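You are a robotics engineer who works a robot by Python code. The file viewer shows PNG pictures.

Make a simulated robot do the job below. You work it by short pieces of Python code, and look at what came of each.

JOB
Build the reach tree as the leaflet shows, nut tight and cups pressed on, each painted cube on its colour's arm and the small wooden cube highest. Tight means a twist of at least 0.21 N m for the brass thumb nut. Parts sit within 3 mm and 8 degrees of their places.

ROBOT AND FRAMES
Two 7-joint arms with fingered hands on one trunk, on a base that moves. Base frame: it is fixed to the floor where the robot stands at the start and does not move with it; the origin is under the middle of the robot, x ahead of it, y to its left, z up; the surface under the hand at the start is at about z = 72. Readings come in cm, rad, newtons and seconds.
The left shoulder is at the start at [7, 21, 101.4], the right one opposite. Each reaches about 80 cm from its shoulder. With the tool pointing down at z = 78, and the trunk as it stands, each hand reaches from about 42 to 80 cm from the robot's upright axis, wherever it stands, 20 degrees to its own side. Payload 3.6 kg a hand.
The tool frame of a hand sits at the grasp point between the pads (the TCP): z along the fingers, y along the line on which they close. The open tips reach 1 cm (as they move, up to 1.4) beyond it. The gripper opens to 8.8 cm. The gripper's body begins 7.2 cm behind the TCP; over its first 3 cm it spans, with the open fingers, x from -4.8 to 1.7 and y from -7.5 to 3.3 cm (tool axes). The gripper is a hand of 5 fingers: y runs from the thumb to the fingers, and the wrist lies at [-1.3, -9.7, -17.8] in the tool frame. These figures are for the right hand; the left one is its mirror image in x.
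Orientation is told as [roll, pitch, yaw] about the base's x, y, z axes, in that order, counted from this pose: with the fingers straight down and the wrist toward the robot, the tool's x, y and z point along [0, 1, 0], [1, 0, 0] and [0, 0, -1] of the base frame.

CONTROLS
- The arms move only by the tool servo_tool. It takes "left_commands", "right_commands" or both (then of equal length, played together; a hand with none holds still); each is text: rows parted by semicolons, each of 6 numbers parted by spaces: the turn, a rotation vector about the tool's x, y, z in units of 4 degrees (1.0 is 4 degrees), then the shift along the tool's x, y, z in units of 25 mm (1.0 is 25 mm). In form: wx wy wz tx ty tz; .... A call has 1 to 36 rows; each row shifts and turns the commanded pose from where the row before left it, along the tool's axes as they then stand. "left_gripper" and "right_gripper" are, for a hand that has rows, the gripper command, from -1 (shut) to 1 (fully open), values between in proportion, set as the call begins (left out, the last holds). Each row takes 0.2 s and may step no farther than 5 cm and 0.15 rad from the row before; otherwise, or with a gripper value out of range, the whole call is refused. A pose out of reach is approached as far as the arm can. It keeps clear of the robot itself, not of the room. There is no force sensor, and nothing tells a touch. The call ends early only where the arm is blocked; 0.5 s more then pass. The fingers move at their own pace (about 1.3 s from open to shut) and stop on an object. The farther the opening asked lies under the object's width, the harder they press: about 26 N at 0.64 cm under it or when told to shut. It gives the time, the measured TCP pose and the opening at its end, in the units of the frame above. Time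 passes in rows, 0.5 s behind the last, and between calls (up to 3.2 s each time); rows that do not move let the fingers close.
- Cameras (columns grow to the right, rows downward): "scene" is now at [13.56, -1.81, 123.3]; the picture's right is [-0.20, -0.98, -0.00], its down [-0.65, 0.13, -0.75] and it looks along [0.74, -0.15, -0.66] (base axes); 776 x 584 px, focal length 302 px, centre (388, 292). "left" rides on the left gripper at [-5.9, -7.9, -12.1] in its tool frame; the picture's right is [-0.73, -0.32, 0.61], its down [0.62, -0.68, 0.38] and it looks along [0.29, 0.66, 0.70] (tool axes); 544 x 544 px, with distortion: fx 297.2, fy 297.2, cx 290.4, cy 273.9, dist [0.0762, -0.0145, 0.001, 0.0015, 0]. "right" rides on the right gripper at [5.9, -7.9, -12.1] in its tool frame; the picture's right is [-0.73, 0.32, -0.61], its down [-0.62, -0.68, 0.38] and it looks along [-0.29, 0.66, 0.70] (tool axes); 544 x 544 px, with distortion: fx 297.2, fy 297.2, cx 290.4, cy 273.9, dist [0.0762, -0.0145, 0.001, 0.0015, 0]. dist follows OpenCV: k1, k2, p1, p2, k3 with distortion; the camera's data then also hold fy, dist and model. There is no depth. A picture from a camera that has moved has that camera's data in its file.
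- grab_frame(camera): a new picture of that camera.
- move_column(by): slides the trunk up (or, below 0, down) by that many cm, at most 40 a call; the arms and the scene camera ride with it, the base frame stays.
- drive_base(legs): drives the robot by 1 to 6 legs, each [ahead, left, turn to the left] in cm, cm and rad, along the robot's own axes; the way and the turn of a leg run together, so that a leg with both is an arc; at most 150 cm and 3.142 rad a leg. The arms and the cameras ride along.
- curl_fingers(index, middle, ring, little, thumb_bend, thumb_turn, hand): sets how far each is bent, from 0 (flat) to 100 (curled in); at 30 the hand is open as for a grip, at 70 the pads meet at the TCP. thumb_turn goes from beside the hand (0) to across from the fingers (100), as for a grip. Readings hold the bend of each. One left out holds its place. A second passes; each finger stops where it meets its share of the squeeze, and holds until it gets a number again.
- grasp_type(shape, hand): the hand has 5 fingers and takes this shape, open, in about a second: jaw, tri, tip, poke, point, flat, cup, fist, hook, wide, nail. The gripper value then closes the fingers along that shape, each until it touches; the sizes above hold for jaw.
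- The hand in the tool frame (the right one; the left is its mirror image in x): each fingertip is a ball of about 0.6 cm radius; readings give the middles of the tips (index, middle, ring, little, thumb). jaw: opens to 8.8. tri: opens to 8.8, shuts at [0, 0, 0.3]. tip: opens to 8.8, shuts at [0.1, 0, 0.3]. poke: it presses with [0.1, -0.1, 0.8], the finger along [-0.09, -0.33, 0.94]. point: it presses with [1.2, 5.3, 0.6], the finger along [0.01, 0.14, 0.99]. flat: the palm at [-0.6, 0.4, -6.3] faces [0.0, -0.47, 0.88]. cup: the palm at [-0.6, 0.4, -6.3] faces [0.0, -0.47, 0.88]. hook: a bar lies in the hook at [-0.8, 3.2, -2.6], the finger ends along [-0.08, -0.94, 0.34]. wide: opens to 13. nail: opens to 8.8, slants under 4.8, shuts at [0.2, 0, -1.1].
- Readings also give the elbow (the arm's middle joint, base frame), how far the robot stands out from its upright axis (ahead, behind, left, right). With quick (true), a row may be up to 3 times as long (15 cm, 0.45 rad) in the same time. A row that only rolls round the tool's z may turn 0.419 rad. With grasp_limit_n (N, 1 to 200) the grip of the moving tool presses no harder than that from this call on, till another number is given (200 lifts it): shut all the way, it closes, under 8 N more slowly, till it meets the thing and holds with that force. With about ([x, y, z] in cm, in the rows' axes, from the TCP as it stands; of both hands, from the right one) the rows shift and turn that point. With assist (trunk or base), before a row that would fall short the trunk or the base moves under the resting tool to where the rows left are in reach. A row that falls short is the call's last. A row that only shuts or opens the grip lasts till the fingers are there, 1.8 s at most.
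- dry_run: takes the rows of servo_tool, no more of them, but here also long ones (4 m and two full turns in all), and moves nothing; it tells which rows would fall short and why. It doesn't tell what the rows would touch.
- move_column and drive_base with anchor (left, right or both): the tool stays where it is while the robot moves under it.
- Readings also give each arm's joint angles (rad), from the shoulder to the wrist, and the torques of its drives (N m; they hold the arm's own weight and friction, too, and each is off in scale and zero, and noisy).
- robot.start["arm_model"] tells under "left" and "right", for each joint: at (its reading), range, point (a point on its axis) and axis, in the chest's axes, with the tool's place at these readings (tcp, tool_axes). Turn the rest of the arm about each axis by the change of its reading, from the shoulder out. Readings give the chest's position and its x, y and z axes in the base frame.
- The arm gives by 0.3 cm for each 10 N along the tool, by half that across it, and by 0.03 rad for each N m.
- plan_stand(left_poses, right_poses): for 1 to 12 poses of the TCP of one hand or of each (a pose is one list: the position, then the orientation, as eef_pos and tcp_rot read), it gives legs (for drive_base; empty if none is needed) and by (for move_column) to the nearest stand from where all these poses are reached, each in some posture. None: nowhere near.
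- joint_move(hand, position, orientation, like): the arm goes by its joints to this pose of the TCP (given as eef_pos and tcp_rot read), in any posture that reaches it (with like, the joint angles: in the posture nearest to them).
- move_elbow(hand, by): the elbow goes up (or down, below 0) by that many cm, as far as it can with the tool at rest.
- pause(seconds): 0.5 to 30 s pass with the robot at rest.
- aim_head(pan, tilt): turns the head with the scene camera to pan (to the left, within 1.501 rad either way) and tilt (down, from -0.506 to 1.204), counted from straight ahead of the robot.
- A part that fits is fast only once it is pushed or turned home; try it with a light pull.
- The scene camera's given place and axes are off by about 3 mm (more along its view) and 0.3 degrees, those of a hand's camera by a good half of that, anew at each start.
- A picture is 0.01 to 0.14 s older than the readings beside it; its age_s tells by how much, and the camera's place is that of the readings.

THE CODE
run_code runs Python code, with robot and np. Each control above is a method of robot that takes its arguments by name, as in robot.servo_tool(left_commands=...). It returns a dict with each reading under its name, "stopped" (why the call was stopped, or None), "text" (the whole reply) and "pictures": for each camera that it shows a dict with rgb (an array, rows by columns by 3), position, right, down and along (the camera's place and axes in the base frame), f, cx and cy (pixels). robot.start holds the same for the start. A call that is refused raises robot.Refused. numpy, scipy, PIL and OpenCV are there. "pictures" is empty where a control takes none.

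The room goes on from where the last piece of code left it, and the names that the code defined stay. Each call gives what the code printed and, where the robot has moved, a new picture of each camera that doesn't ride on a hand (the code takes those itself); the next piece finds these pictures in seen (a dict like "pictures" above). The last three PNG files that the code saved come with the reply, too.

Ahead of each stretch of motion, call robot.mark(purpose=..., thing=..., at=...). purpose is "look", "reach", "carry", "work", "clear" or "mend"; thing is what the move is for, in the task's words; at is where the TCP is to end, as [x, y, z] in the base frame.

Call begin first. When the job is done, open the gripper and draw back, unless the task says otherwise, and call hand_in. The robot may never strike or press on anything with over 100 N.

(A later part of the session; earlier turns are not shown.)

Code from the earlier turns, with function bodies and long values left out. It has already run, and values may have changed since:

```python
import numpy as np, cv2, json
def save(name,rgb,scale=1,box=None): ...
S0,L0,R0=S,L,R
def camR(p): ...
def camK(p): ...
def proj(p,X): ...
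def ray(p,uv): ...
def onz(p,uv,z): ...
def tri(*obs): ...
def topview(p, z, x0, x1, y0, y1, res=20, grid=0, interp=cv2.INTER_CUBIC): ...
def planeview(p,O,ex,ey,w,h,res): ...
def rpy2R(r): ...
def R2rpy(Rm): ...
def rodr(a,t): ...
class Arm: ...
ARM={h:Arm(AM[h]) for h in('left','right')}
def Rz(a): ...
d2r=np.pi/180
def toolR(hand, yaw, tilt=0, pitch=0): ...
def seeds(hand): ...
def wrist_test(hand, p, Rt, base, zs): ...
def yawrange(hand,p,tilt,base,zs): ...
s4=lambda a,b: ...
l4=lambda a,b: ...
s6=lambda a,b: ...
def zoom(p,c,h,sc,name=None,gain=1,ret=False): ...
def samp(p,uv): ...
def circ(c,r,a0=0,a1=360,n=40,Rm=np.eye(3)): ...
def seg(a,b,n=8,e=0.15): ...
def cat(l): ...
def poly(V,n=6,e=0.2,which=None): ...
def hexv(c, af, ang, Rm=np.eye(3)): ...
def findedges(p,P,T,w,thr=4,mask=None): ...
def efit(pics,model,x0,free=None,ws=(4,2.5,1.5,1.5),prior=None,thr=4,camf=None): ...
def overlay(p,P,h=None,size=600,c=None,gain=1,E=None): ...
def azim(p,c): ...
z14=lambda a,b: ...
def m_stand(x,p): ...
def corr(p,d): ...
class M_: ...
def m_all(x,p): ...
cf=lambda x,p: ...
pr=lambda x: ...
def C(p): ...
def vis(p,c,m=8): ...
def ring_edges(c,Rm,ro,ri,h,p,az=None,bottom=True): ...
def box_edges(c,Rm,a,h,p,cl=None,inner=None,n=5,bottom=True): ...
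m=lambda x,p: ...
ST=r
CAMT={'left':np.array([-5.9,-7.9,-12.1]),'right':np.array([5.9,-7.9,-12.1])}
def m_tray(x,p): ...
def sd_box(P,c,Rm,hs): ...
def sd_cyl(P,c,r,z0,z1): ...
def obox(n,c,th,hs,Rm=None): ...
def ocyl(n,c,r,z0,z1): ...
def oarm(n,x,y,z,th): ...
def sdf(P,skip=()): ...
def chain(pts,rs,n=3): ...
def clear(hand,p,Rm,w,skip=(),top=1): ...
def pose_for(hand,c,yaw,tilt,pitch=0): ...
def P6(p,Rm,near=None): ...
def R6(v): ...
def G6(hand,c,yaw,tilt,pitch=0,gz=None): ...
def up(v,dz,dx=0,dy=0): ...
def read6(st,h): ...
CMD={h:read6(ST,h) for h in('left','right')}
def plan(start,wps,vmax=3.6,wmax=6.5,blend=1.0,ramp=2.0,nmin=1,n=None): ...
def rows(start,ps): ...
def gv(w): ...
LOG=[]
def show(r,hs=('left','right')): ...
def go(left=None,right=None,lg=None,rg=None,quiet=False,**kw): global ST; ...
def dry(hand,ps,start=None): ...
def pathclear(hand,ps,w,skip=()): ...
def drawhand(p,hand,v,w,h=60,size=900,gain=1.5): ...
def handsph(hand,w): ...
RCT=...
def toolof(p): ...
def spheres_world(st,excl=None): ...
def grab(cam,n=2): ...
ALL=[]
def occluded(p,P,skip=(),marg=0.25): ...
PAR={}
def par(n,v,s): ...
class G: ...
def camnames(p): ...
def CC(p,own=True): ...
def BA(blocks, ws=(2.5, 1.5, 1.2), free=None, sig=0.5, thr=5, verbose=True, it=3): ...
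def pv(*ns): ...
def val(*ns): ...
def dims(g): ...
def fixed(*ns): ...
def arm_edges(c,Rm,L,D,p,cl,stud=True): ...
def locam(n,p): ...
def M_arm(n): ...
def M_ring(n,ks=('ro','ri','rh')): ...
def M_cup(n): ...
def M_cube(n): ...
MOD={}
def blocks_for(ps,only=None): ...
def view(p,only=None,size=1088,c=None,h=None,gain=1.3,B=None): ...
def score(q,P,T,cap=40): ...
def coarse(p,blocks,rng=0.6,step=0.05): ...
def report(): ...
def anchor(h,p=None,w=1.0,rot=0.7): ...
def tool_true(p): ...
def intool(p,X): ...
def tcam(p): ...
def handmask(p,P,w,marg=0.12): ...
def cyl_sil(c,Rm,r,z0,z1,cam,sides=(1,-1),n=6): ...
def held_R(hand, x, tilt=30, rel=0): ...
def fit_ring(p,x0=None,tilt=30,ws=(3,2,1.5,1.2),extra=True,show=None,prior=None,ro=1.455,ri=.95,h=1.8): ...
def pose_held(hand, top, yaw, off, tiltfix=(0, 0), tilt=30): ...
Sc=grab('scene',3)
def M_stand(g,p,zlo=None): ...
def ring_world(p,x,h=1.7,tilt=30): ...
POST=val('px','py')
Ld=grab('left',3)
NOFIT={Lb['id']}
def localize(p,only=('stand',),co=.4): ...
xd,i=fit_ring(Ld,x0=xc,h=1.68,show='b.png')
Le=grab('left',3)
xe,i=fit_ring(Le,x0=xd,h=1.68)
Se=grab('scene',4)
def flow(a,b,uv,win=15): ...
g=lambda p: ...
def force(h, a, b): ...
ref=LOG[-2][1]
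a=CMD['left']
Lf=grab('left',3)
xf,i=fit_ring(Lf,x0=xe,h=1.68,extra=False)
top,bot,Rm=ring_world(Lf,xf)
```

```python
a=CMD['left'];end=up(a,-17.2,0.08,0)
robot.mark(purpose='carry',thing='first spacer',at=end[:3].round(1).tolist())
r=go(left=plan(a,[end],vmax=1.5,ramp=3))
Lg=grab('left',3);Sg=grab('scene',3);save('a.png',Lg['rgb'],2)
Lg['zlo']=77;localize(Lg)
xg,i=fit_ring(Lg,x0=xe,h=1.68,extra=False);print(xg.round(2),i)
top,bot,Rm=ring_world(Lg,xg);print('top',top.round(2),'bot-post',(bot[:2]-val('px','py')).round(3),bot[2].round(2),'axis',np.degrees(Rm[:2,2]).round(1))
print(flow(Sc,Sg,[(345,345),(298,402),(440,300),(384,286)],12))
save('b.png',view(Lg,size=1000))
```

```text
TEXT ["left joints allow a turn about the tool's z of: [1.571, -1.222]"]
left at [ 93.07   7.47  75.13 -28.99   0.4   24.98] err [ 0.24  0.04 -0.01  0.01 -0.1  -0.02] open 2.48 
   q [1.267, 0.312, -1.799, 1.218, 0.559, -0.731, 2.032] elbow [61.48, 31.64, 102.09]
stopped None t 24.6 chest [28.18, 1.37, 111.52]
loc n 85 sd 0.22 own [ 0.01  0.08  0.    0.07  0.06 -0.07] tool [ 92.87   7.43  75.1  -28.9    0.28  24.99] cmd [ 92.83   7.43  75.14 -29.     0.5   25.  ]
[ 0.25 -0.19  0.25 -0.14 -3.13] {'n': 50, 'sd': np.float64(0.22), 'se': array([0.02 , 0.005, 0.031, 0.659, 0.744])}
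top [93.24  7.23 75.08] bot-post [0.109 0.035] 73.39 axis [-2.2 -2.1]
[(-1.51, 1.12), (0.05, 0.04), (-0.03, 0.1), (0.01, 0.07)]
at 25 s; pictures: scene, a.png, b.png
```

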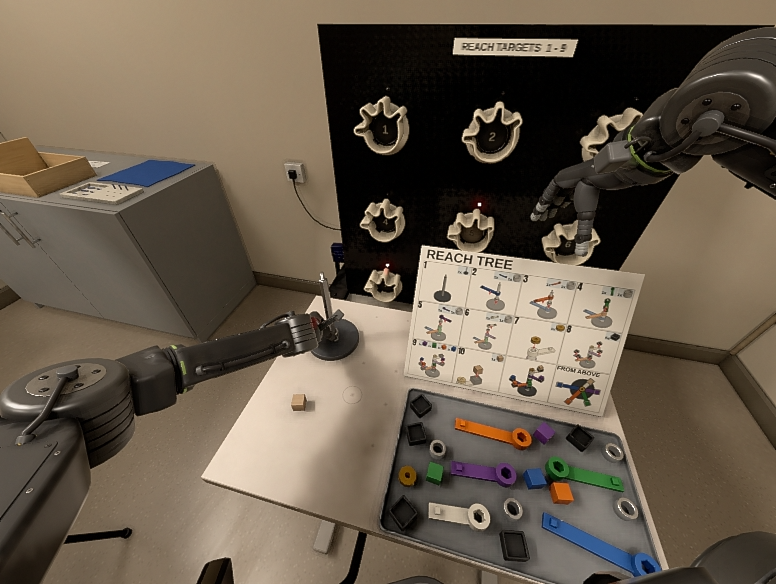

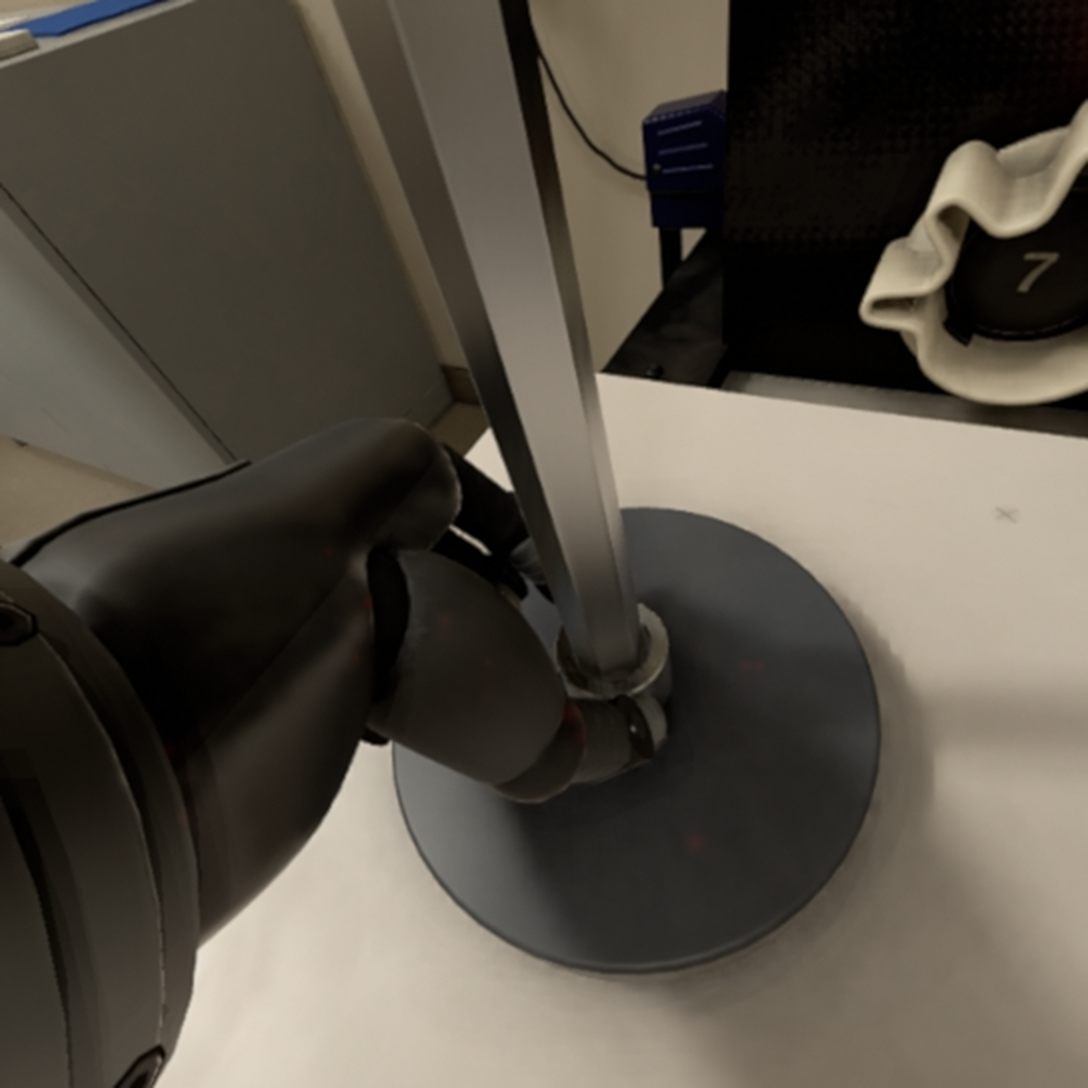

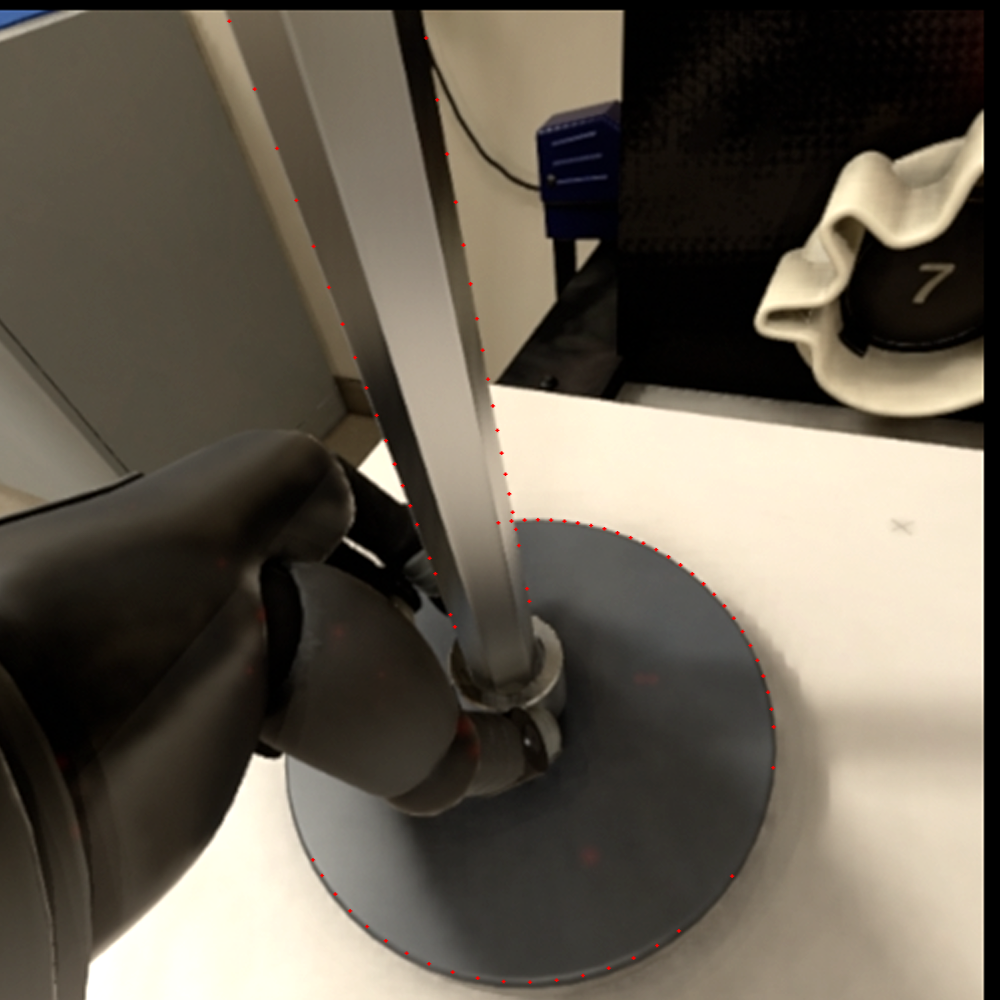

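```python
def M_stand(g,p):
    cx,cy=g('px','py');a=azim(p,POST.tolist()+[0]);d=p['position']-np.r_[POST,73.4];hd=np.hypot(d[0],d[1])
    e=[circ((cx,cy,g('zb')),g('rb'),a+60,a+300,60)]
    if hd-6.5>0.25*d[2]:e.append(circ((cx,cy,g('zt')),g('rb'),a-50,a+50,20))
    else:e.append(circ((cx,cy,g('zb')),g('rb'),a-55,a+55,24))
    if p['cam']!='scene':
        z0=p.get('zlo',74.2);rel=np.array([(PAR['pa'][1]+60*k-a+180)%360-180 for k in range(6)])
        ang=np.sin(np.radians(rel))/(hd-.92*np.cos(np.radians(rel)));ks=[int(np.argmax(ang)),int(np.argmin(ang))]
        if hd<14:ks+=[k for k in range(6) if abs(rel[k])<50]
        if z0<91 and hd<32:
            for k in ks:
                u=g('pc')*np.array([np.cos((g('pa')+60*k)*d2r),np.sin((g('pa')+60*k)*d2r)])+[cx,cy];e.append(seg(np.r_[u,z0],np.r_[u,91.7],30,.01))
        if not p.get('hide_top'):
            e+=[poly(hexv((cx,cy,g('zh')),g('paf'),g('pa')),3,.3,which=[k for k in range(6) if np.cos((PAR['pa'][1]+30+60*k-a)*d2r)>-.7]),circ((cx,cy,g('zs')),g('rs'),a+100,a+260,8)]
    return cat(e)
MOD['stand']=(M_stand,('base','stub','post'))
NOFIT|={Le['id'],Lf['id']}
def fitpics(): return [p for p in ALL if p['id'] not in NOFIT]
BA(blocks_for(fitpics()),ws=(2.5,1.5,1.2));report();pv('pc','bluex','bluey','bluea')
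save('a.png',view(Lg,size=1000))
gB=G6('right',(*val('bluex','bluey'),73.5),-25,30)
psR=plan(CMD['right'],[up(gB,17,7,-1),up(gB,5)],blend=1.5)
print(len(psR),pathclear('right',psR,4.6),dry('right',psR+[gB]))
a=CMD['left'];back=a.copy();back[:3]-=R6(a)[:,2]*6
parkL=np.r_[85,22,94,-30,0,-35]
psL=plan(a,[back,parkL],blend=1.0)
print(len(psL),pathclear('left',psL,4.0,skip=('base',)),dry('left',psL))
def camat(h,v):
    Rt=R6(v);M=RCT[h]@Rt.T;return dict(position=v[:3]+Rt@CAMT[h],right=M[0],down=M[1],along=M[2],f=297.2,fy=297.2,cx=290.4,cy=273.9,dist=L0['dist'])
q=camat('left',parkL);print(q['position'],azim(q,np.r_[POST,0]),proj(q,np.array([np.r_[POST,z] for z in(94,85,74)])))
```

```text
BA n 10121 sd 0.225
R=1.694(0.002) H=1.887(0.010) af=1.638(0.005) w=2.153(0.008) t=0.707(0.016) s=0.894(0.007) sh=0.593(0.016) ov=1.374(0.010) ro=1.454(0.002) ri=0.949(0.002) rh=1.668(0.014) ca=3.389(0.006) ci=2.886(0.006) ch=1.725(0.015) ka=2.455(0.005) nr=1.504(0.005) ni=0.442(0.006) nh=1.455(0.030) zf=72.314(0.070) zt=72.110(0.074)
px=93.221(0.075) py=7.278(0.073) zb=73.460(0.077) rb=6.489(0.010) zh=92.141(0.075) paf=1.608(0.034) zs=93.899(0.084) rs=0.370(0.031) pa=-7.116(0.284)
m_scene0=0.296(0.086) m_scene1=0.390(0.088) m_scene2=0.192(0.076) m_scene3=0.032(0.061) m_scene4=-0.181(0.073) m_scene5=-0.024(0.066)
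m_left0=-0.083(0.067) m_left1=0.144(0.072) m_left2=0.046(0.068) m_left3=0.020(0.067) m_left4=-0.019(0.062) m_left5=0.114(0.068)
m_right0=0.030(0.091) m_right1=0.100(0.087) m_right2=-0.197(0.086) m_right3=-0.034(0.086) m_right4=0.072(0.090) m_right5=0.077(0.081)
pc=0.922(0.003) bluex=42.557(0.089) bluey=-37.970(0.069) bluea=56.324(0.084)
16 (3.87, 'blue_hub', 'index', 15) right hand would fall short: row 3, 4, 5, 6, 7, 8, 9, 10, 11, 12, 13, 14, 15, 16 (row 3: joint 1, 6 at its end (1 is at the shoulder); short by 2.1 cm and 0.035 rad; another posture of the arm reaches the last pose; with assist the robot looks for a place from which the rows are in reach)
13 (0.87, 'post', 'index', 0) every row is in reach
[ 79.06811888  27.30162548 107.42890739] 125.17453406801488 [[318.94638024 158.54714271]
 [326.15185399 235.72957461]
 [331.96988546 294.86498832]]
at 25 s; pictures: scene, a.png
```

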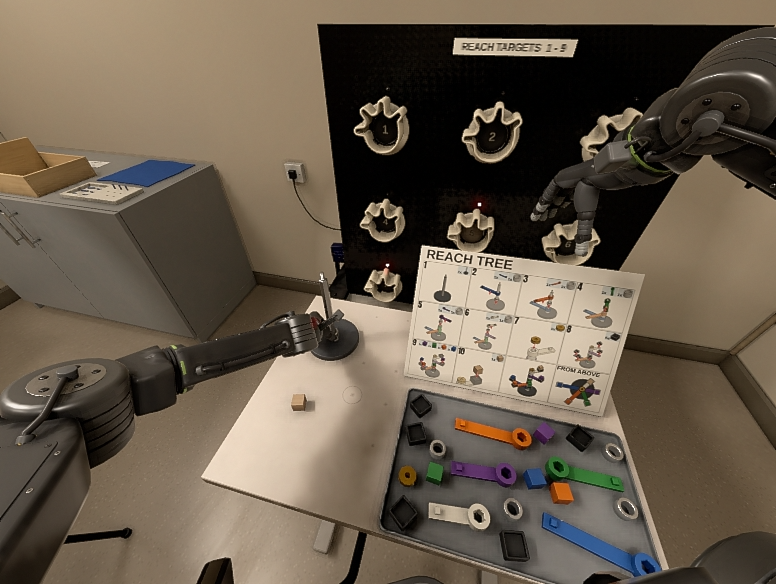

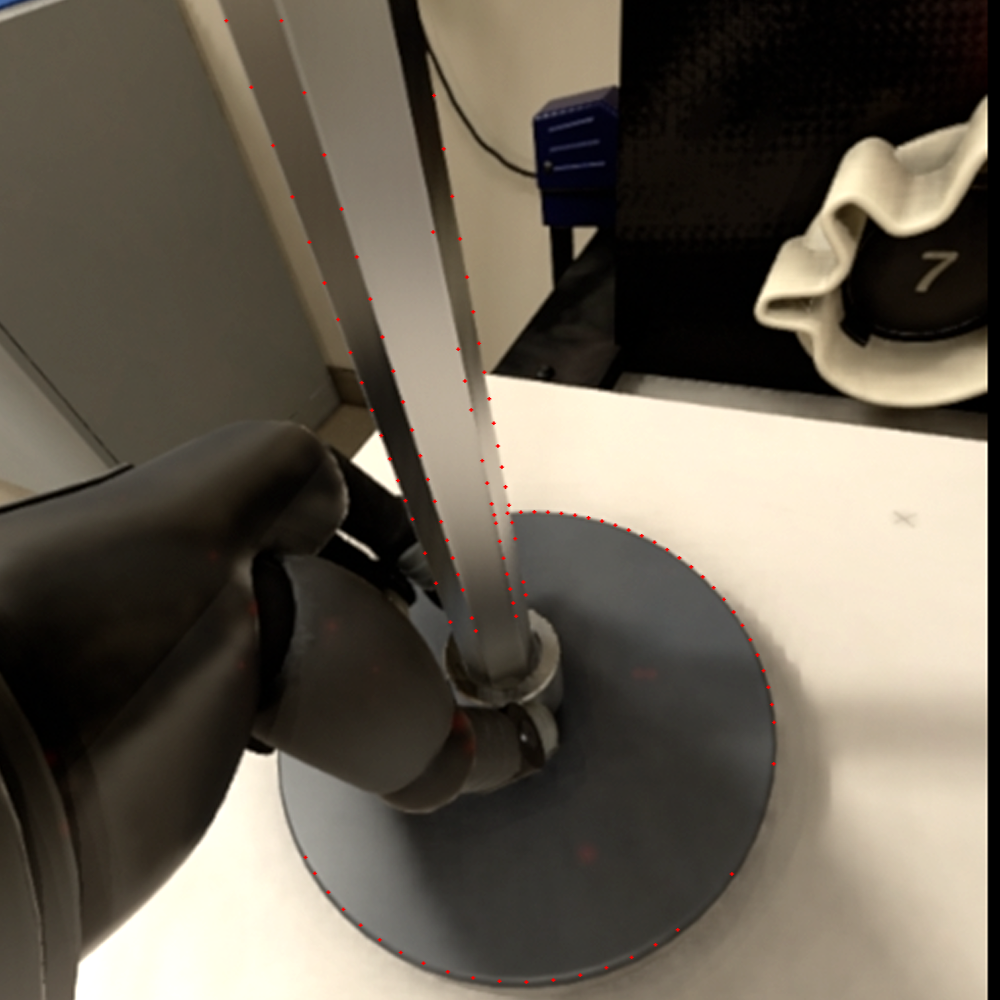

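```python
def chest(st=None):
    st=st or ST;return np.array(st['chest position']),np.array(st['chest axes']).T
def allik(h,v,n=60,dz=0,seed=0):
    c,Cx=chest();c=c+[0,0,dz];a=ARM[h];p=Cx.T@(v[:3]-c);Rt=Cx.T@R6(v);rs=np.random.RandomState(seed);out=[]
    for k in range(n):
        q,e1,e2=a.ik(p,Rt,a.rng[:,0]+(a.rng[:,1]-a.rng[:,0])*rs.rand(7),it=40)
        if e1<.05 and e2<.005:out.append(np.r_[q,Cx@a.fk(q)[2][3]+c])
    return np.array(out)
np.set_printoptions(suppress=True,linewidth=170)
for nm,v in(('blue pick',gB),('post top',G6('right',np.r_[POST,95],2,30)),('post bot',G6('right',np.r_[POST,76.5],2,30))):
    o=allik('right',v);o=o[np.lexsort((o[:,9],np.sign(o[:,5])))];print(nm);print(o[::max(1,len(o)//14)].round(2))
a=CMD['right']
for nm,w in dict(A=[np.r_[72,-31,97,20,0,0],up(gB,14,10,0),up(gB,5)],B=[np.r_[72,-31,97,0,0,0],np.r_[56,-36,86,20,0,-10],up(gB,5)],C=[np.r_[72,-31,100,10,-15,10],np.r_[56,-36,86,30,0,0],up(gB,5)]).items():
    ps=plan(a,w,blend=1.5);print(nm,len(ps),pathclear('right',ps,4.6),dry('right',ps+[gB]))
```

```text
blue pick
[[ -0.72  -0.21   1.26   2.14   1.38  -1.38  -0.48  16.55 -16.81  87.99]
 [ -0.73  -0.2    1.25   2.14   1.39  -1.37  -0.47  16.43 -16.87  88.09]
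 [ -0.78  -0.19   1.21   2.14   1.41  -1.32  -0.46  15.32 -17.45  89.03]
 [ -0.88  -0.15   1.13   2.14   1.46  -1.21  -0.45  13.42 -18.71  90.9 ]
 [ -0.96  -0.1    1.07   2.14   1.5   -1.12  -0.44  11.94 -20.02  92.71]
 [ -1.11  -0.01   0.95   2.14   1.6   -0.93  -0.44   9.72 -23.    96.48]
 [ -1.12  -0.     0.95   2.14   1.6   -0.92  -0.44   9.66 -23.11  96.61]
 [  2.12   1.3    2.12   2.14  -1.4   -1.33  -2.76  44.07 -48.83 113.25]
 [  0.47   1.87  -2.24   2.14  -1.59  -0.93  -2.79  33.63 -49.29 116.83]
 [  1.     2.1   -2.54   2.14  -1.8   -0.61  -2.74  25.03 -47.18 117.17]
 [ -0.73  -0.2    1.25   2.14  -1.76   1.37   2.67  16.4  -16.88  88.12]
 [ -1.12   1.86  -0.95   2.14   1.75   1.36   0.39  44.83 -48.64 112.84]
 [ -0.96   1.83  -1.06   2.14   1.73   1.32   0.38  43.63 -48.93 113.49]
 [  2.33   1.33   1.96   2.14   1.71   1.27   0.37  42.58 -49.12 114.01]
 [  2.41   1.33   1.89   2.14   1.7    1.25   0.37  42.03 -49.21 114.26]
 [  2.87   1.35   1.51   2.14   1.65   1.14   0.36  39.25 -49.49 115.37]
 [ -0.21   1.79  -1.69   2.14   1.64   1.13   0.36  38.88 -49.51 115.5 ]
 [  2.94   1.35   1.45   2.14   1.64   1.13   0.36  38.83 -49.51 115.52]
 [  0.44   1.86  -2.21   2.14   1.55   0.94   0.35  33.93 -49.33 116.78]
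 [  1.     2.1   -2.54   2.14   1.34   0.61   0.41  24.99 -47.16 117.17]]
post top
[[  0.95   0.06  -0.5    1.36   0.51  -1.36   0.79  62.74 -17.58  95.75]
 [  0.96   0.08  -0.53   1.36   0.53  -1.35   0.82  62.92 -18.1   96.02]
 [  0.96   0.08  -0.54   1.36   0.53  -1.35   0.82  62.94 -18.15  96.05]
 [  0.99   0.13  -0.61   1.36   0.59  -1.32   0.87  63.38 -19.4   96.81]
 [  1.08   0.22  -0.79   1.36   0.72  -1.23   0.98  64.3  -21.98  98.99]
 [  1.09   0.24  -0.82   1.36   0.74  -1.22   1.    64.42 -22.29  99.33]
 [  1.11   0.25  -0.85   1.36   0.76  -1.21   1.01  64.54 -22.61  99.7 ]
 [  1.12   0.26  -0.87   1.36   0.77  -1.19   1.03  64.64 -22.87 100.02]
 [  1.27   0.35  -1.13   1.36   0.92  -1.06   1.15  65.51 -25.13 103.77]
 [  1.38   0.39  -1.31   1.36   1.02  -0.97   1.23  65.91 -26.06 106.58]
 [  2.05   0.17  -2.46   1.36   1.76  -0.25   1.45  64.57 -20.41 123.75]
 [  2.06   0.16  -2.47   1.36   1.78  -0.24   1.44  64.5  -20.19 123.93]
 [  2.07   0.14  -2.5    1.36   1.82  -0.22   1.42  64.37 -19.78 124.24]
 [  2.09   0.12  -2.54   1.36   1.89  -0.2    1.39  64.21 -19.24 124.62]
 [  0.94   0.04  -0.49   1.36  -2.65   1.37  -2.36  62.63 -17.29  95.61]
 [  1.     0.14  -0.64   1.36  -2.53   1.3   -2.26  63.51 -19.78  97.07]
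 [  1.05   0.2   -0.74   1.36  -2.46   1.26  -2.19  64.04 -21.24  98.26]
 [  1.07   0.22  -0.78   1.36  -2.43   1.24  -2.17  64.22 -21.74  98.74]
 [  1.12   0.26  -0.88   1.36  -2.36   1.19  -2.11  64.68 -22.98 100.15]
 [  1.3    0.36  -1.18   1.36  -2.19   1.04  -1.97  65.64 -25.45 104.57]
 [  1.35   0.38  -1.28   1.36  -2.14   0.99  -1.93  65.84 -25.92 106.01]
 [  1.42   0.4   -1.38   1.36  -2.08   0.93  -1.88  66.01 -26.28 107.67]
 [  1.6    0.4   -1.67   1.36  -1.94   0.77  -1.79  66.22 -26.46 112.14]
 [  1.78   0.36  -1.95   1.36  -1.79   0.6   -1.7   66.03 -25.47 116.57]
 [  2.09   0.12  -2.54   1.36  -1.25   0.2   -1.75  64.21 -19.25 124.62]
 [  2.09   0.12  -2.54   1.36  -1.25   0.2   -1.75  64.21 -19.25 124.62]]
post bot
[[  0.65  -0.11  -0.29   1.1    0.31  -0.98   0.47  56.63 -13.63  89.01]
 [  0.68  -0.02  -0.43   1.1    0.39  -0.94   0.58  57.47 -15.66  89.39]
 [  0.63  -0.31   0.07   1.1    0.1   -1.02   0.21  55.14  -8.44  89.56]
 [  0.63  -0.32   0.07   1.1    0.09  -1.02   0.21  55.12  -8.36  89.59]
 [  0.63  -0.33   0.09   1.1    0.08  -1.02   0.2   55.07  -8.11  89.67]
 [  0.63  -0.33   0.1    1.1    0.08  -1.02   0.19  55.06  -8.03  89.7 ]
 [  0.63  -0.36   0.15   1.1    0.05  -1.02   0.16  54.93  -7.32  89.96]
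 [  0.63  -0.36   0.15   1.1    0.05  -1.02   0.15  54.92  -7.27  89.98]
 [  0.84   0.18  -0.88   1.1    0.62  -0.81   0.88  60.43 -20.72  92.43]
 [  0.88   0.21  -0.97   1.1    0.66  -0.78   0.94  61.01 -21.41  93.26]
 [  0.99   0.27  -1.2    1.1    0.76  -0.7    1.09  62.52 -22.79  95.77]
 [  1.63   0.07  -2.54   1.1    0.55  -0.14   2.55  67.07 -17.37 110.87]
 [  1.63   0.07  -2.54   1.1    0.55  -0.14   2.55  67.07 -17.36 110.87]
 [  0.66  -0.08  -0.33   1.1   -2.81   0.97  -2.64  56.85 -14.21  89.08]
 [  0.66  -0.07  -0.35   1.1   -2.8    0.96  -2.62  57.   -14.58  89.14]
 [  0.69  -0.    -0.47   1.1   -2.73   0.94  -2.54  57.69 -16.15  89.53]
 [  0.71   0.03  -0.53   1.1   -2.7    0.92  -2.5   58.08 -16.94  89.82]
 [  0.83   0.17  -0.85   1.1   -2.53   0.82  -2.28  60.25 -20.49  92.19]
 [  0.88   0.21  -0.97   1.1   -2.48   0.78  -2.2   61.01 -21.41  93.26]
 [  1.03   0.28  -1.27   1.1   -2.36   0.67  -2.01  62.95 -23.05  96.56]
 [  1.05   0.29  -1.33   1.1   -2.34   0.65  -1.98  63.27 -23.21  97.19]
 [  1.11   0.3   -1.43   1.11  -2.31   0.61  -1.92  63.81 -23.42  98.34]
 [  1.17   0.3   -1.54   1.1   -2.27   0.56  -1.84  64.42 -23.49  99.71]
 [  1.48   0.21  -2.17   1.1   -2.19   0.29  -1.35  66.74 -21.09 107.14]
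 [  1.56   0.15  -2.34   1.1   -2.27   0.21  -1.1   67.02 -19.52 109.05]]
A 17 (3.87, 'blue_hub', 'index', 16) right hand would fall short: row 13, 14, 15, 16 (row 13: joint 2, 7 at its end (1 is at the shoulder); short by 0.9 cm and 0.0 rad; another posture of the arm reaches the last pose; with assist the robot looks for a place from which the rows are in reach)
B 17 (3.87, 'blue_hub', 'index', 16) right hand would fall short: row 14 (row 14: joint 7 at its end (1 is at the shoulder); short by 2.2 cm and 0.035 rad; another posture of the arm reaches the last pose; with assist the robot looks for a place from which the rows are in reach)
C 16 (3.87, 'blue_hub', 'index', 15) right hand would fall short: row 9, 10, 11, 12, 13, 14, 15, 17 (row 9: joint 7 at its end (1 is at the shoulder); short by 1.0 cm and 0.017 rad; another posture of the arm reaches the last pose; with assist the robot looks for a place from which the rows are in reach)
at 25 s; pictures: scene
```

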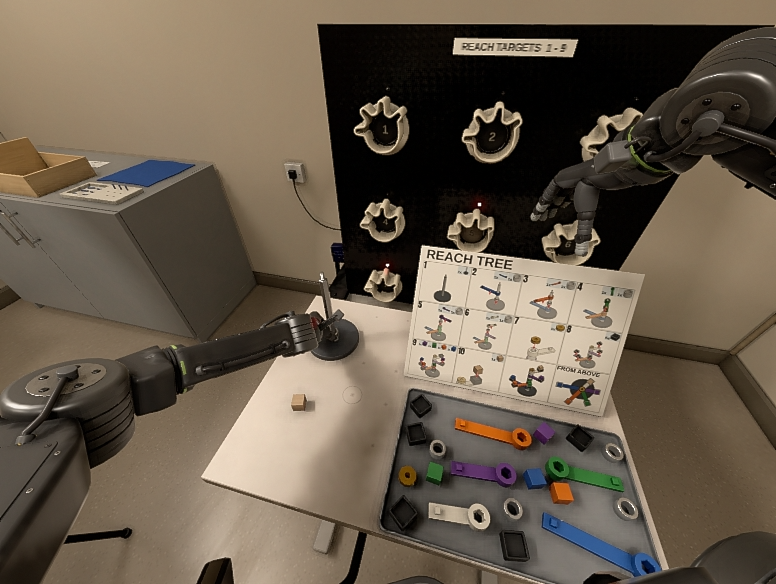

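```python
def wrap(a): return (a+np.pi)%(2*np.pi)-np.pi
def sp1(w,p,q):
    p=p-(p@w)[...,None]*w;q=q-(q@w)[...,None]*w
    return np.arctan2(np.cross(p,q)@w,(p*q).sum(-1))
def rodv(a,t):
    K=np.array([[0,-a[2],a[1]],[a[2],0,-a[0]],[-a[1],a[0],0]]);t=np.asarray(t)[...,None,None];return np.eye(3)+np.sin(t)*K+(1-np.cos(t))*(K@K)
def three(A,Rm):
    # Rm = R(A0,a)R(A1,b)R(A2,c); two solutions, vectorised
    w1,w2,w3=A;q=Rm@w3;c12=w1@w2;cr=np.cross(w1,w2)
    al=(c12*(w2@w3)-q@w1)/(c12**2-1);be=(c12*(q@w1)-w2@w3)/(c12**2-1)
    ga=np.sqrt(np.maximum(1-al**2-be**2-2*al*be*c12,0)/(cr@cr));out=[]
    for s in(1,-1):
        z=al[:,None]*w1+be[:,None]*w2+s*ga[:,None]*cr
        b=sp1(w2,np.tile(w3,(len(z),1)),z);a=sp1(w1,z,q)
        Rr=np.swapaxes(rodv(w1,a)@rodv(w2,b),1,2)@Rm;u=np.cross(w3,w2);c=sp1(w3,np.tile(u,(len(z),1)),Rr@u);out.append(np.stack([a,b,c],1))
    return out
SW=np.radians(np.arange(-180,180,4.))
def aik(h,v,dz=0):
    c,Cx=chest();c=c+[0,0,dz];a=ARM[h];p=Cx.T@(v[:3]-c);Rt=Cx.T@R6(v)
    Sh=a.P[1];W0=a.P[5];W=p+Rt@a.R.T@(W0-a.t);d=np.linalg.norm(W-Sh)
    q4=np.linspace(0.45,2.51,400);Wq=a.P[3]+rodv(a.A[3],q4-a.q0[3])@(W0-a.P[3]);dd=np.linalg.norm(Wq-Sh,axis=1)
    if d>dd[0] or d<dd[-1]:return None
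    t4=np.interp(d,dd[::-1],q4[::-1]);R4=rodr(a.A[3],t4-a.q0[3]);w0=a.P[3]+R4@(W0-a.P[3])-Sh
    fr=lambda n,e:np.stack([n,(e-(e@n)*n)/np.linalg.norm(e-(e@n)*n),np.cross(n,e)/np.linalg.norm(np.cross(n,e))],1)
    n=(W-Sh)/d;out_=np.array([0,1. if h=='left' else -1.,0])
    R0_=fr(n,np.array([-.3,0,-1.])if n[2]>-.999 else out_)@fr(w0/np.linalg.norm(w0),a.P[3]-Sh).T
    Rs=rodv(n,SW*(1 if h=='right' else -1))@R0_;E=(Sh+Rs@(a.P[3]-Sh))@Cx.T+c
    Rw=np.swapaxes(Rs@R4,1,2)@Rt@a.R.T;Q=[]
    for s in three(a.A[:3],Rs):
        for w in three(a.A[4:],Rw):
            q=np.c_[s+a.q0[:3],np.full(len(s),t4),w+a.q0[4:]];mid=a.rng.mean(1);Q.append(wrap(q-mid)+mid)
    Q=np.concatenate(Q);E=np.tile(E,(4,1));m=np.minimum(Q-a.rng[:,0],a.rng[:,1]-Q).min(1)
    el=(E-c)@Cx*out_[1]**np.array([0,1,0]);ok=(m>0.02)&((el[:,1]>19)|(el[:,0]>24))&(E[:,2]>88)
    return Q[ok],E[ok],m[ok]
def bestpath(h,ps,q0=None,dz=0,step=.45):
    L=[aik(h,v,dz if np.isscalar(dz) else dz[i]) for i,v in enumerate(ps)]
    for i,l in enumerate(L):
        if l is None or not len(l[0]):return None,f'no pose at {i}'
    cost=np.zeros(len(L[0][0])) if q0 is None else np.where(np.abs(L[0][0]-q0).max(1)<step,0,np.inf);bp=[]
    cost=cost+0.02/L[0][2]
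    for i in range(1,len(L)):
        D=L[i][0][:,None]-L[i-1][0][None];c=np.where(np.abs(D).max(2)<step,(D**2).sum(2)*5,np.inf)+cost[None]
        bp.append(c.argmin(1));cost=c.min(1)+0.02/L[i][2]
        if not np.isfinite(cost).any():return None,f'broken at {i}/{len(L)}'
    k=cost.argmin();idx=[k]
    for b in bp[::-1]:k=b[k];idx.append(k)
    idx=idx[::-1];return np.array([np.r_[l[0][k],l[1][k],l[2][k]] for l,k in zip(L,idx)]),round(cost.min(),2)
Q,E,m=aik('right',CMD['right']);k=np.abs(Q-ST['right_joint angles']).max(1).argmin() if len(Q) else None;print(len(Q),Q[k],E[k],ST['right_joint angles'],ST['right_elbow'])
def carry_wps(h,g,yaw_end,zend):
    top=G6(h,np.r_[POST,95.3],yaw_end,30);mid=np.r_[(g[:2]*.55+top[:2]*.45)+(-4,2),94,top[3:5],(g[5]+yaw_end)/2]
    return [up(g,6),mid,up(top,3,-3,-2),top,up(top,zend-95.3)]
for dz in(0,5,10):
  for nm,h,c,y0,y1,ze in(('blue','right','blue',-25,1.6,76.7),('blueL','left','blue',-35,-8.4,76.7),('s4','right','s4',10,-10,78),('s5','right','s5',-25,-20,78),('green','right','green',28,-18,84),('purple','right','purple',125,-46,88),('white','right','white',90,-21,92),('orange','left','orange',-25,51,80)):
    gg=G6(h,(*val(c+'x',c+'y'),73.5),y0,30);ps=[gg]+plan(gg,carry_wps(h,gg,y1,ze),vmax=2,wmax=4)
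    dzs=[dz*np.clip((85-v[0])/10,0,1) for v in ps]
    P,c=bestpath(h,ps,dz=dzs);print(dz,nm,c,'' if P is None else f'minmarg {P[:,-1].min():.2f} {P[0].round(2)} -> {P[-1].round(2)}')
```

```text
34 [ 2.61176617  1.32070689 -2.13927448  2.02006972 -1.56079757  1.36441321 -2.47025485] [ 44.64435979 -47.67606741 119.33469195] [2.456, 1.344, -1.951, 2.028, -1.588, 1.412, -2.466] [45.08, -47.63, 118.26]
0 blue no pose at 8 
0 blueL no pose at 0 
0 s4 no pose at 14 
0 s5 no pose at 13 
0 green 12.04 minmarg 0.02 [ -0.79   0.77   0.54   1.91   1.73  -1.13  -0.61  24.77 -42.41  95.07   0.28] -> [  1.41   0.31  -1.73   1.35   0.69  -0.9    1.99  66.31 -23.74 106.23   0.51]
0 purple 8.51 minmarg 0.16 [  1.51   0.95  -2.28   1.79   2.19  -1.2   -1.47  57.24 -41.46 108.4    0.21] -> [  1.8    0.02  -2.23   1.31   1.08  -1.08   2.63  66.44 -15.27 116.82   0.34]
0 white 6.04 minmarg 0.15 [  0.46   1.22  -1.14   2.09   1.81  -1.05  -0.81  45.09 -46.39 100.33   0.37] -> [  1.59   0.33  -1.74   1.44   0.85  -1.02   2.    66.71 -24.13 111.59   0.39]
0 orange 4.62 minmarg 0.12 [ 1.   -0.28 -1.81  1.32 -2.73  0.79 -1.43 57.89 13.3  95.35  0.12] -> [  1.63   0.08  -2.26   1.28  -2.27   0.99  -0.45  64.22  25.11 111.48   0.31]
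5 blue no pose at 10 
5 blueL no pose at 0 
5 s4 no pose at 16 
5 s5 no pose at 16 
5 green 9.31 minmarg 0.07 [ -0.71   0.75   0.4    1.77   1.71  -1.08  -0.73  25.85 -41.64  98.35   0.33] -> [  1.41   0.31  -1.73   1.35   0.69  -0.9    1.99  66.31 -23.74 106.23   0.51]
5 purple 8.42 minmarg 0.22 [  1.32   0.9   -2.19   1.65   2.15  -1.18  -1.53  57.7  -40.16 109.71   0.24] -> [  1.8    0.02  -2.23   1.31   1.08  -1.08   2.63  66.44 -15.27 116.82   0.34]
5 white 5.66 minmarg 0.19 [  0.42   1.13  -1.19   1.94   1.78  -1.01  -0.91  45.39 -45.08 102.74   0.4 ] -> [  1.59   0.33  -1.74   1.44   0.85  -1.02   2.    66.71 -24.13 111.59   0.39]
5 orange 5.02 minmarg 0.11 [ 0.83 -0.29 -1.78  1.15  0.31 -0.69  1.62 54.95 12.7  96.92  0.11] -> [  1.63   0.08  -2.26   1.28   0.87  -0.99   2.69  64.22  25.11 111.48   0.31]
10 blue no pose at 13 
10 blueL no pose at 0 
10 s4 11.79 minmarg 0.03 [ -0.79   0.51   0.63   1.54   1.75  -1.11  -0.93  20.67 -36.65 101.64   0.3 ] -> [  1.19   0.3   -1.56   1.22   0.61  -0.75   1.71  64.64 -23.55 100.25   0.66]
10 s5 11.65 minmarg 0.04 [ -0.61   0.34   0.72   1.61   1.36  -0.84  -0.34  22.79 -32.14  97.12   0.54] -> [  1.38   0.24  -1.9    1.24   0.62  -0.79   2.18  66.3  -21.55 104.89   0.62]
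10 green 8.25 minmarg 0.15 [ -0.6    0.73   0.26   1.6    1.73  -1.03  -0.86  27.41 -40.82 101.62   0.38] -> [  1.37   0.32  -1.67   1.35   0.66  -0.93   1.95  66.06 -23.9  105.12   0.48]
10 purple 8.49 minmarg 0.26 [  1.21   0.8   -2.21   1.47   2.19  -1.12  -1.63  58.67 -37.86 111.72   0.29] -> [  1.8    0.02  -2.23   1.31   1.08  -1.08   2.63  66.44 -15.27 116.82   0.34]
10 white 5.55 minmarg 0.26 [  0.39   1.03  -1.23   1.77   1.78  -0.98  -1.02  45.76 -43.4  105.16   0.43] -> [  1.59   0.33  -1.74   1.44   0.85  -1.02   2.    66.71 -24.13 111.59   0.39]
10 orange 5.81 minmarg 0.06 [ 0.69 -0.34 -1.73  0.93  0.23 -0.55  1.51 51.68 11.15 99.61  0.06] -> [  1.63   0.08  -2.26   1.28   0.87  -0.99   2.69  64.22  25.11 111.48   0.31]
at 25 s; pictures: none, as the robot has not moved
```

```python
def carry_wps(h,g,yaw_end,zend,ymid=None):
    top=G6(h,np.r_[POST,95.3],yaw_end,30)
    if g[1]<-27 and h=='right':
        ym=max(g[5],yaw_end,15) if ymid is None else ymid
        pre=[up(g,5),np.r_[62,-24,82,top[3:5],ym],np.r_[77,-5,93,top[3:5],(ym+yaw_end)/2]]
    else: pre=[up(g,6),np.r_[(g[:2]*.55+top[:2]*.45)+(-4,2),92,top[3:5],(g[5]+yaw_end)/2]]
    return pre+[up(top,3,-3,-2),top,up(top,zend-95.3)]
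for dz in(0,4,7,10):
  for nm,h,c,y0,y1,ze in(('blue','right','blue',-25,1.6,76.7),('blue','right','blue',-12,14.6,76.7),('s4','right','s4',10,-10,78),('s5','right','s5',-10,-20,82),('green','right','green',28,-18,84),('purple','right','purple',125,-46,88),('white','right','white',90,-21,92),('orange','left','orange',-25,51,80),('s2','left','s2',-70,20,78),('s3','left','s3',-55,20,86)):
    gg=G6(h,(*val(c+'x',c+'y'),73.5),y0,30);ps=[gg]+plan(gg,carry_wps(h,gg,y1,ze),vmax=2,wmax=4)
    P,c=bestpath(h,ps,dz=dz);print(dz,nm,y0,c,'' if P is None else f'minmarg {P[:,-1].min():.2f} {P[0].round(2)} -> q4 {P[-1][3]:.2f} q6 {P[-1][5]:.2f}')
```

```text
0 blue -25 8.72 minmarg 0.11 [ -0.93  -0.12   1.09   2.14   1.49  -1.15  -0.44  12.44 -19.53  92.04   0.22] -> q4 1.11 q6 -0.68
0 blue -12 8.27 minmarg 0.14 [ -0.97   0.02   1.05   2.06   1.59  -1.22  -0.58  12.19 -23.86  92.96   0.18] -> q4 0.97 q6 -0.68
0 s4 10 8.57 minmarg 0.13 [ -0.3    1.88  -1.25   1.85   0.96   0.81   0.78  41.2  -48.86 117.62   0.6 ] -> q4 1.22 q6 -0.77
0 s5 -10 8.87 minmarg 0.11 [ -0.77   0.55   0.82   1.79   1.57  -1.03  -0.31  21.49 -38.02  92.28   0.38] -> q4 1.32 q6 -0.88
0 green 28 7.55 minmarg 0.20 [ -0.79   0.77   0.54   1.91   1.73  -1.13  -0.61  24.77 -42.41  95.07   0.28] -> q4 1.35 q6 -0.93
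0 purple 125 8.53 minmarg 0.17 [  1.51   0.95  -2.28   1.79   2.19  -1.2   -1.47  57.24 -41.46 108.4    0.21] -> q4 1.31 q6 -1.08
0 white 90 5.91 minmarg 0.16 [  0.46   1.22  -1.14   2.09   1.81  -1.05  -0.81  45.09 -46.39 100.33   0.37] -> q4 1.44 q6 -1.02
0 orange -25 4.63 minmarg 0.12 [ 1.   -0.28 -1.81  1.32 -2.73  0.79 -1.43 57.89 13.3  95.35  0.12] -> q4 1.28 q6 0.99
0 s2 -70 3.02 minmarg 0.32 [ 1.11  0.17 -1.74  1.48  1.69 -0.63 -0.04 60.52 27.02 97.34  0.57] -> q4 1.28 q6 -0.74
0 s3 -55 2.67 minmarg 0.26 [  1.23  -0.14  -2.06   1.69   0.56  -0.5    1.57  61.7   17.86 100.23   0.26] -> q4 1.42 q6 -0.74
4 blue -25 7.28 minmarg 0.20 [ -0.86  -0.13   1.06   2.02   1.45  -1.14  -0.55  13.9  -18.98  94.36   0.27] -> q4 0.99 q6 -0.62
4 blue -12 7.06 minmarg 0.17 [ -0.94   0.04   0.97   1.95   1.58  -1.16  -0.67  12.92 -24.11  96.11   0.21] -> q4 0.82 q6 -0.62
4 s4 10 7.73 minmarg 0.19 [ -0.89   0.5    0.77   1.74   1.74  -1.17  -0.78  18.58 -36.76  97.59   0.24] -> q4 1.11 q6 -0.72
4 s5 -10 7.79 minmarg 0.17 [ -0.73   0.54   0.73   1.68   1.58  -0.97  -0.42  22.38 -37.57  95.21   0.43] -> q4 1.24 q6 -0.88
4 green 28 6.88 minmarg 0.24 [ -0.72   0.76   0.43   1.8    1.71  -1.09  -0.7   25.59 -41.79  97.7    0.32] -> q4 1.28 q6 -0.91
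4 purple 125 8.53 minmarg 0.21 [  1.36   0.91  -2.21   1.68   2.15  -1.18  -1.52  57.63 -40.46 109.45   0.23] -> q4 1.26 q6 -1.04
4 white 90 5.54 minmarg 0.20 [  0.42   1.15  -1.18   1.98   1.79  -1.02  -0.89  45.32 -45.37 102.25   0.4 ] -> q4 1.41 q6 -1.07
4 orange -25 4.92 minmarg 0.11 [ 0.85 -0.29 -1.77  1.19  0.32 -0.72  1.61 55.33 12.94 96.21  0.11] -> q4 1.19 q6 -0.98
4 s2 -70 3.15 minmarg 0.33 [ 1.    0.14 -1.71  1.37  1.69 -0.64 -0.16 59.01 26.03 98.55  0.54] -> q4 1.17 q6 -0.68
4 s3 -55 2.63 minmarg 0.26 [  1.11  -0.14  -2.08   1.57   0.53  -0.46   1.49  60.14  17.92 100.89   0.26] -> q4 1.36 q6 -0.72
7 blue -25 6.58 minmarg 0.25 [ -0.84  -0.11   1.     1.92   1.46  -1.08  -0.62  14.36 -19.44  96.9    0.29] -> q4 0.86 q6 -0.55
7 blue -12 6.56 minmarg 0.19 [ -0.91   0.05   0.91   1.85   1.58  -1.11  -0.75  13.59 -24.5   98.43   0.24] -> q4 0.66 q6 -0.59
7 s4 10 6.63 minmarg 0.25 [ -0.27   1.64  -1.22   1.65   0.86   0.73   0.83  39.17 -49.72 117.59   0.68] -> q4 1.00 q6 -0.64
7 s5 -10 7.15 minmarg 0.21 [ -0.68   0.54   0.67   1.59   1.6   -0.94  -0.51  23.26 -37.32  97.42   0.47] -> q4 1.16 q6 -0.86
7 green 28 6.39 minmarg 0.19 [ -0.69   0.8    0.31   1.71   1.76  -1.01  -0.79  26.71 -42.28 100.69   0.41] -> q4 1.21 q6 -0.91
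7 purple 125 8.57 minmarg 0.23 [  1.25   0.87  -2.16   1.58   2.14  -1.17  -1.56  57.8  -39.52 110.21   0.25] -> q4 1.20 q6 -1.05
7 white 90 5.3 minmarg 0.24 [  0.41   1.09  -1.2    1.88   1.78  -1.    -0.95  45.53 -44.45 103.71   0.42] -> q4 1.37 q6 -1.05
7 orange -25 5.19 minmarg 0.10 [ 0.77 -0.31 -1.75  1.07  0.28 -0.64  1.57 53.55 12.25 97.71  0.1 ] -> q4 1.09 q6 -0.94
7 s2 -70 3.28 minmarg 0.30 [ 0.87  0.11 -1.61  1.26  1.63 -0.7  -0.27 56.94 25.06 98.66  0.51] -> q4 1.07 q6 -0.65
7 s3 -55 2.62 minmarg 0.27 [  1.01  -0.13  -2.07   1.48   0.53  -0.42   1.38  58.58  17.96 101.35   0.27] -> q4 1.30 q6 -0.71
10 blue -25 6.17 minmarg 0.26 [ -0.82  -0.09   0.95   1.82   1.48  -1.02  -0.7   14.93 -20.09  99.35   0.31] -> q4 0.69 q6 -0.48
10 blue -12 no pose at 50 
10 s4 10 6.43 minmarg 0.20 [ -0.79   0.51   0.63   1.54   1.75  -1.11  -0.93  20.67 -36.65 101.64   0.3 ] -> q4 0.87 q6 -0.61
10 s5 -10 6.56 minmarg 0.17 [ -0.63   0.54   0.6    1.48   1.64  -0.9   -0.6   24.35 -37.14  99.63   0.51] -> q4 1.07 q6 -0.82
10 green 28 5.89 minmarg 0.16 [ -0.62   0.78   0.22   1.6    1.78  -0.98  -0.87  27.73 -41.76 102.54   0.43] -> q4 1.13 q6 -0.87
10 purple 125 8.64 minmarg 0.23 [  1.15   0.82  -2.11   1.47   2.13  -1.16  -1.6   57.84 -38.4  110.95   0.25] -> q4 1.14 q6 -1.05
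10 white 90 5.12 minmarg 0.25 [  0.3    1.01  -1.1    1.77   1.73  -1.03  -1.01  44.62 -43.17 104.23   0.38] -> q4 1.32 q6 -1.02
10 orange -25 5.67 minmarg 0.06 [ 0.69 -0.34 -1.73  0.93  0.23 -0.55  1.51 51.68 11.15 99.61  0.06] -> q4 0.98 q6 -0.89
10 s2 -70 3.45 minmarg 0.32 [  0.8    0.07  -1.56   1.14   1.64  -0.71  -0.39  55.53  23.69 100.01   0.47] -> q4 0.95 q6 -0.57
10 s3 -55 2.64 minmarg 0.25 [  0.95  -0.16  -2.1    1.37   0.51  -0.35   1.37  57.39  17.28 102.92   0.25] -> q4 1.23 q6 -0.66
at 25 s; pictures: none, as the robot has not moved
```

```python
def fkw(h,q,dz=0):
    c,Cx=chest();t,Rm,Ps,As=ARM[h].fk(q);return Cx@t+c+[0,0,dz],Cx@Rm,Ps@Cx.T+c+[0,0,dz]
def jline(h,qa,qb,dz=0,n=21):
    A,_,_=fkw(h,qa,dz);B,_,_=fkw(h,qb,dz);dev=0;zmin=1e9;cl=(1e9,);tr=[]
    for s in np.linspace(0,1,n):
        t,Rm,Ps=fkw(h,np.array(qa)*(1-s)+np.array(qb)*s,dz);u=np.clip((t-A)@(B-A)/max((B-A)@(B-A),1e-6),0,1);dev=max(dev,np.linalg.norm(t-A-u*(B-A)));zmin=min(zmin,t[2]);cl=min(cl,clear(h,t,Rm,5));tr.append(np.r_[t,Ps[3]])
    return round(dev,1),round(zmin,1),cl,np.array(tr)
qn=np.array(ST['right_joint angles'])
for z,yaw in((88,-10),(84,-20),(88,10)):
    v=G6('right',(43,-38,z),yaw,30);Q,E,m=aik('right',v,4);k=(Q[:,5]<0)&(Q[:,4]>0)&(m>.1)
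    for q,e in list(zip(Q[k],E[k]))[::3]:
        d=jline('right',qn,q,4);print(z,yaw,q.round(2),e.round(0),d[:3])
```

```text
84 -20 [-1.01 -0.04  1.19  2.27  1.6  -1.24 -0.33] [ 11. -22.  98.] (np.float64(36.5), np.float64(82.5), (6.37, 'leaflet', 'index'))
88 10 [ 1.08  2.46 -2.02  2.17  2.75 -0.71 -1.29] [ 18. -42. 125.] (np.float64(19.3), np.float64(83.7), (7.44, 'leaflet', 'index'))
at 25 s; pictures: none, as the robot has not moved
```

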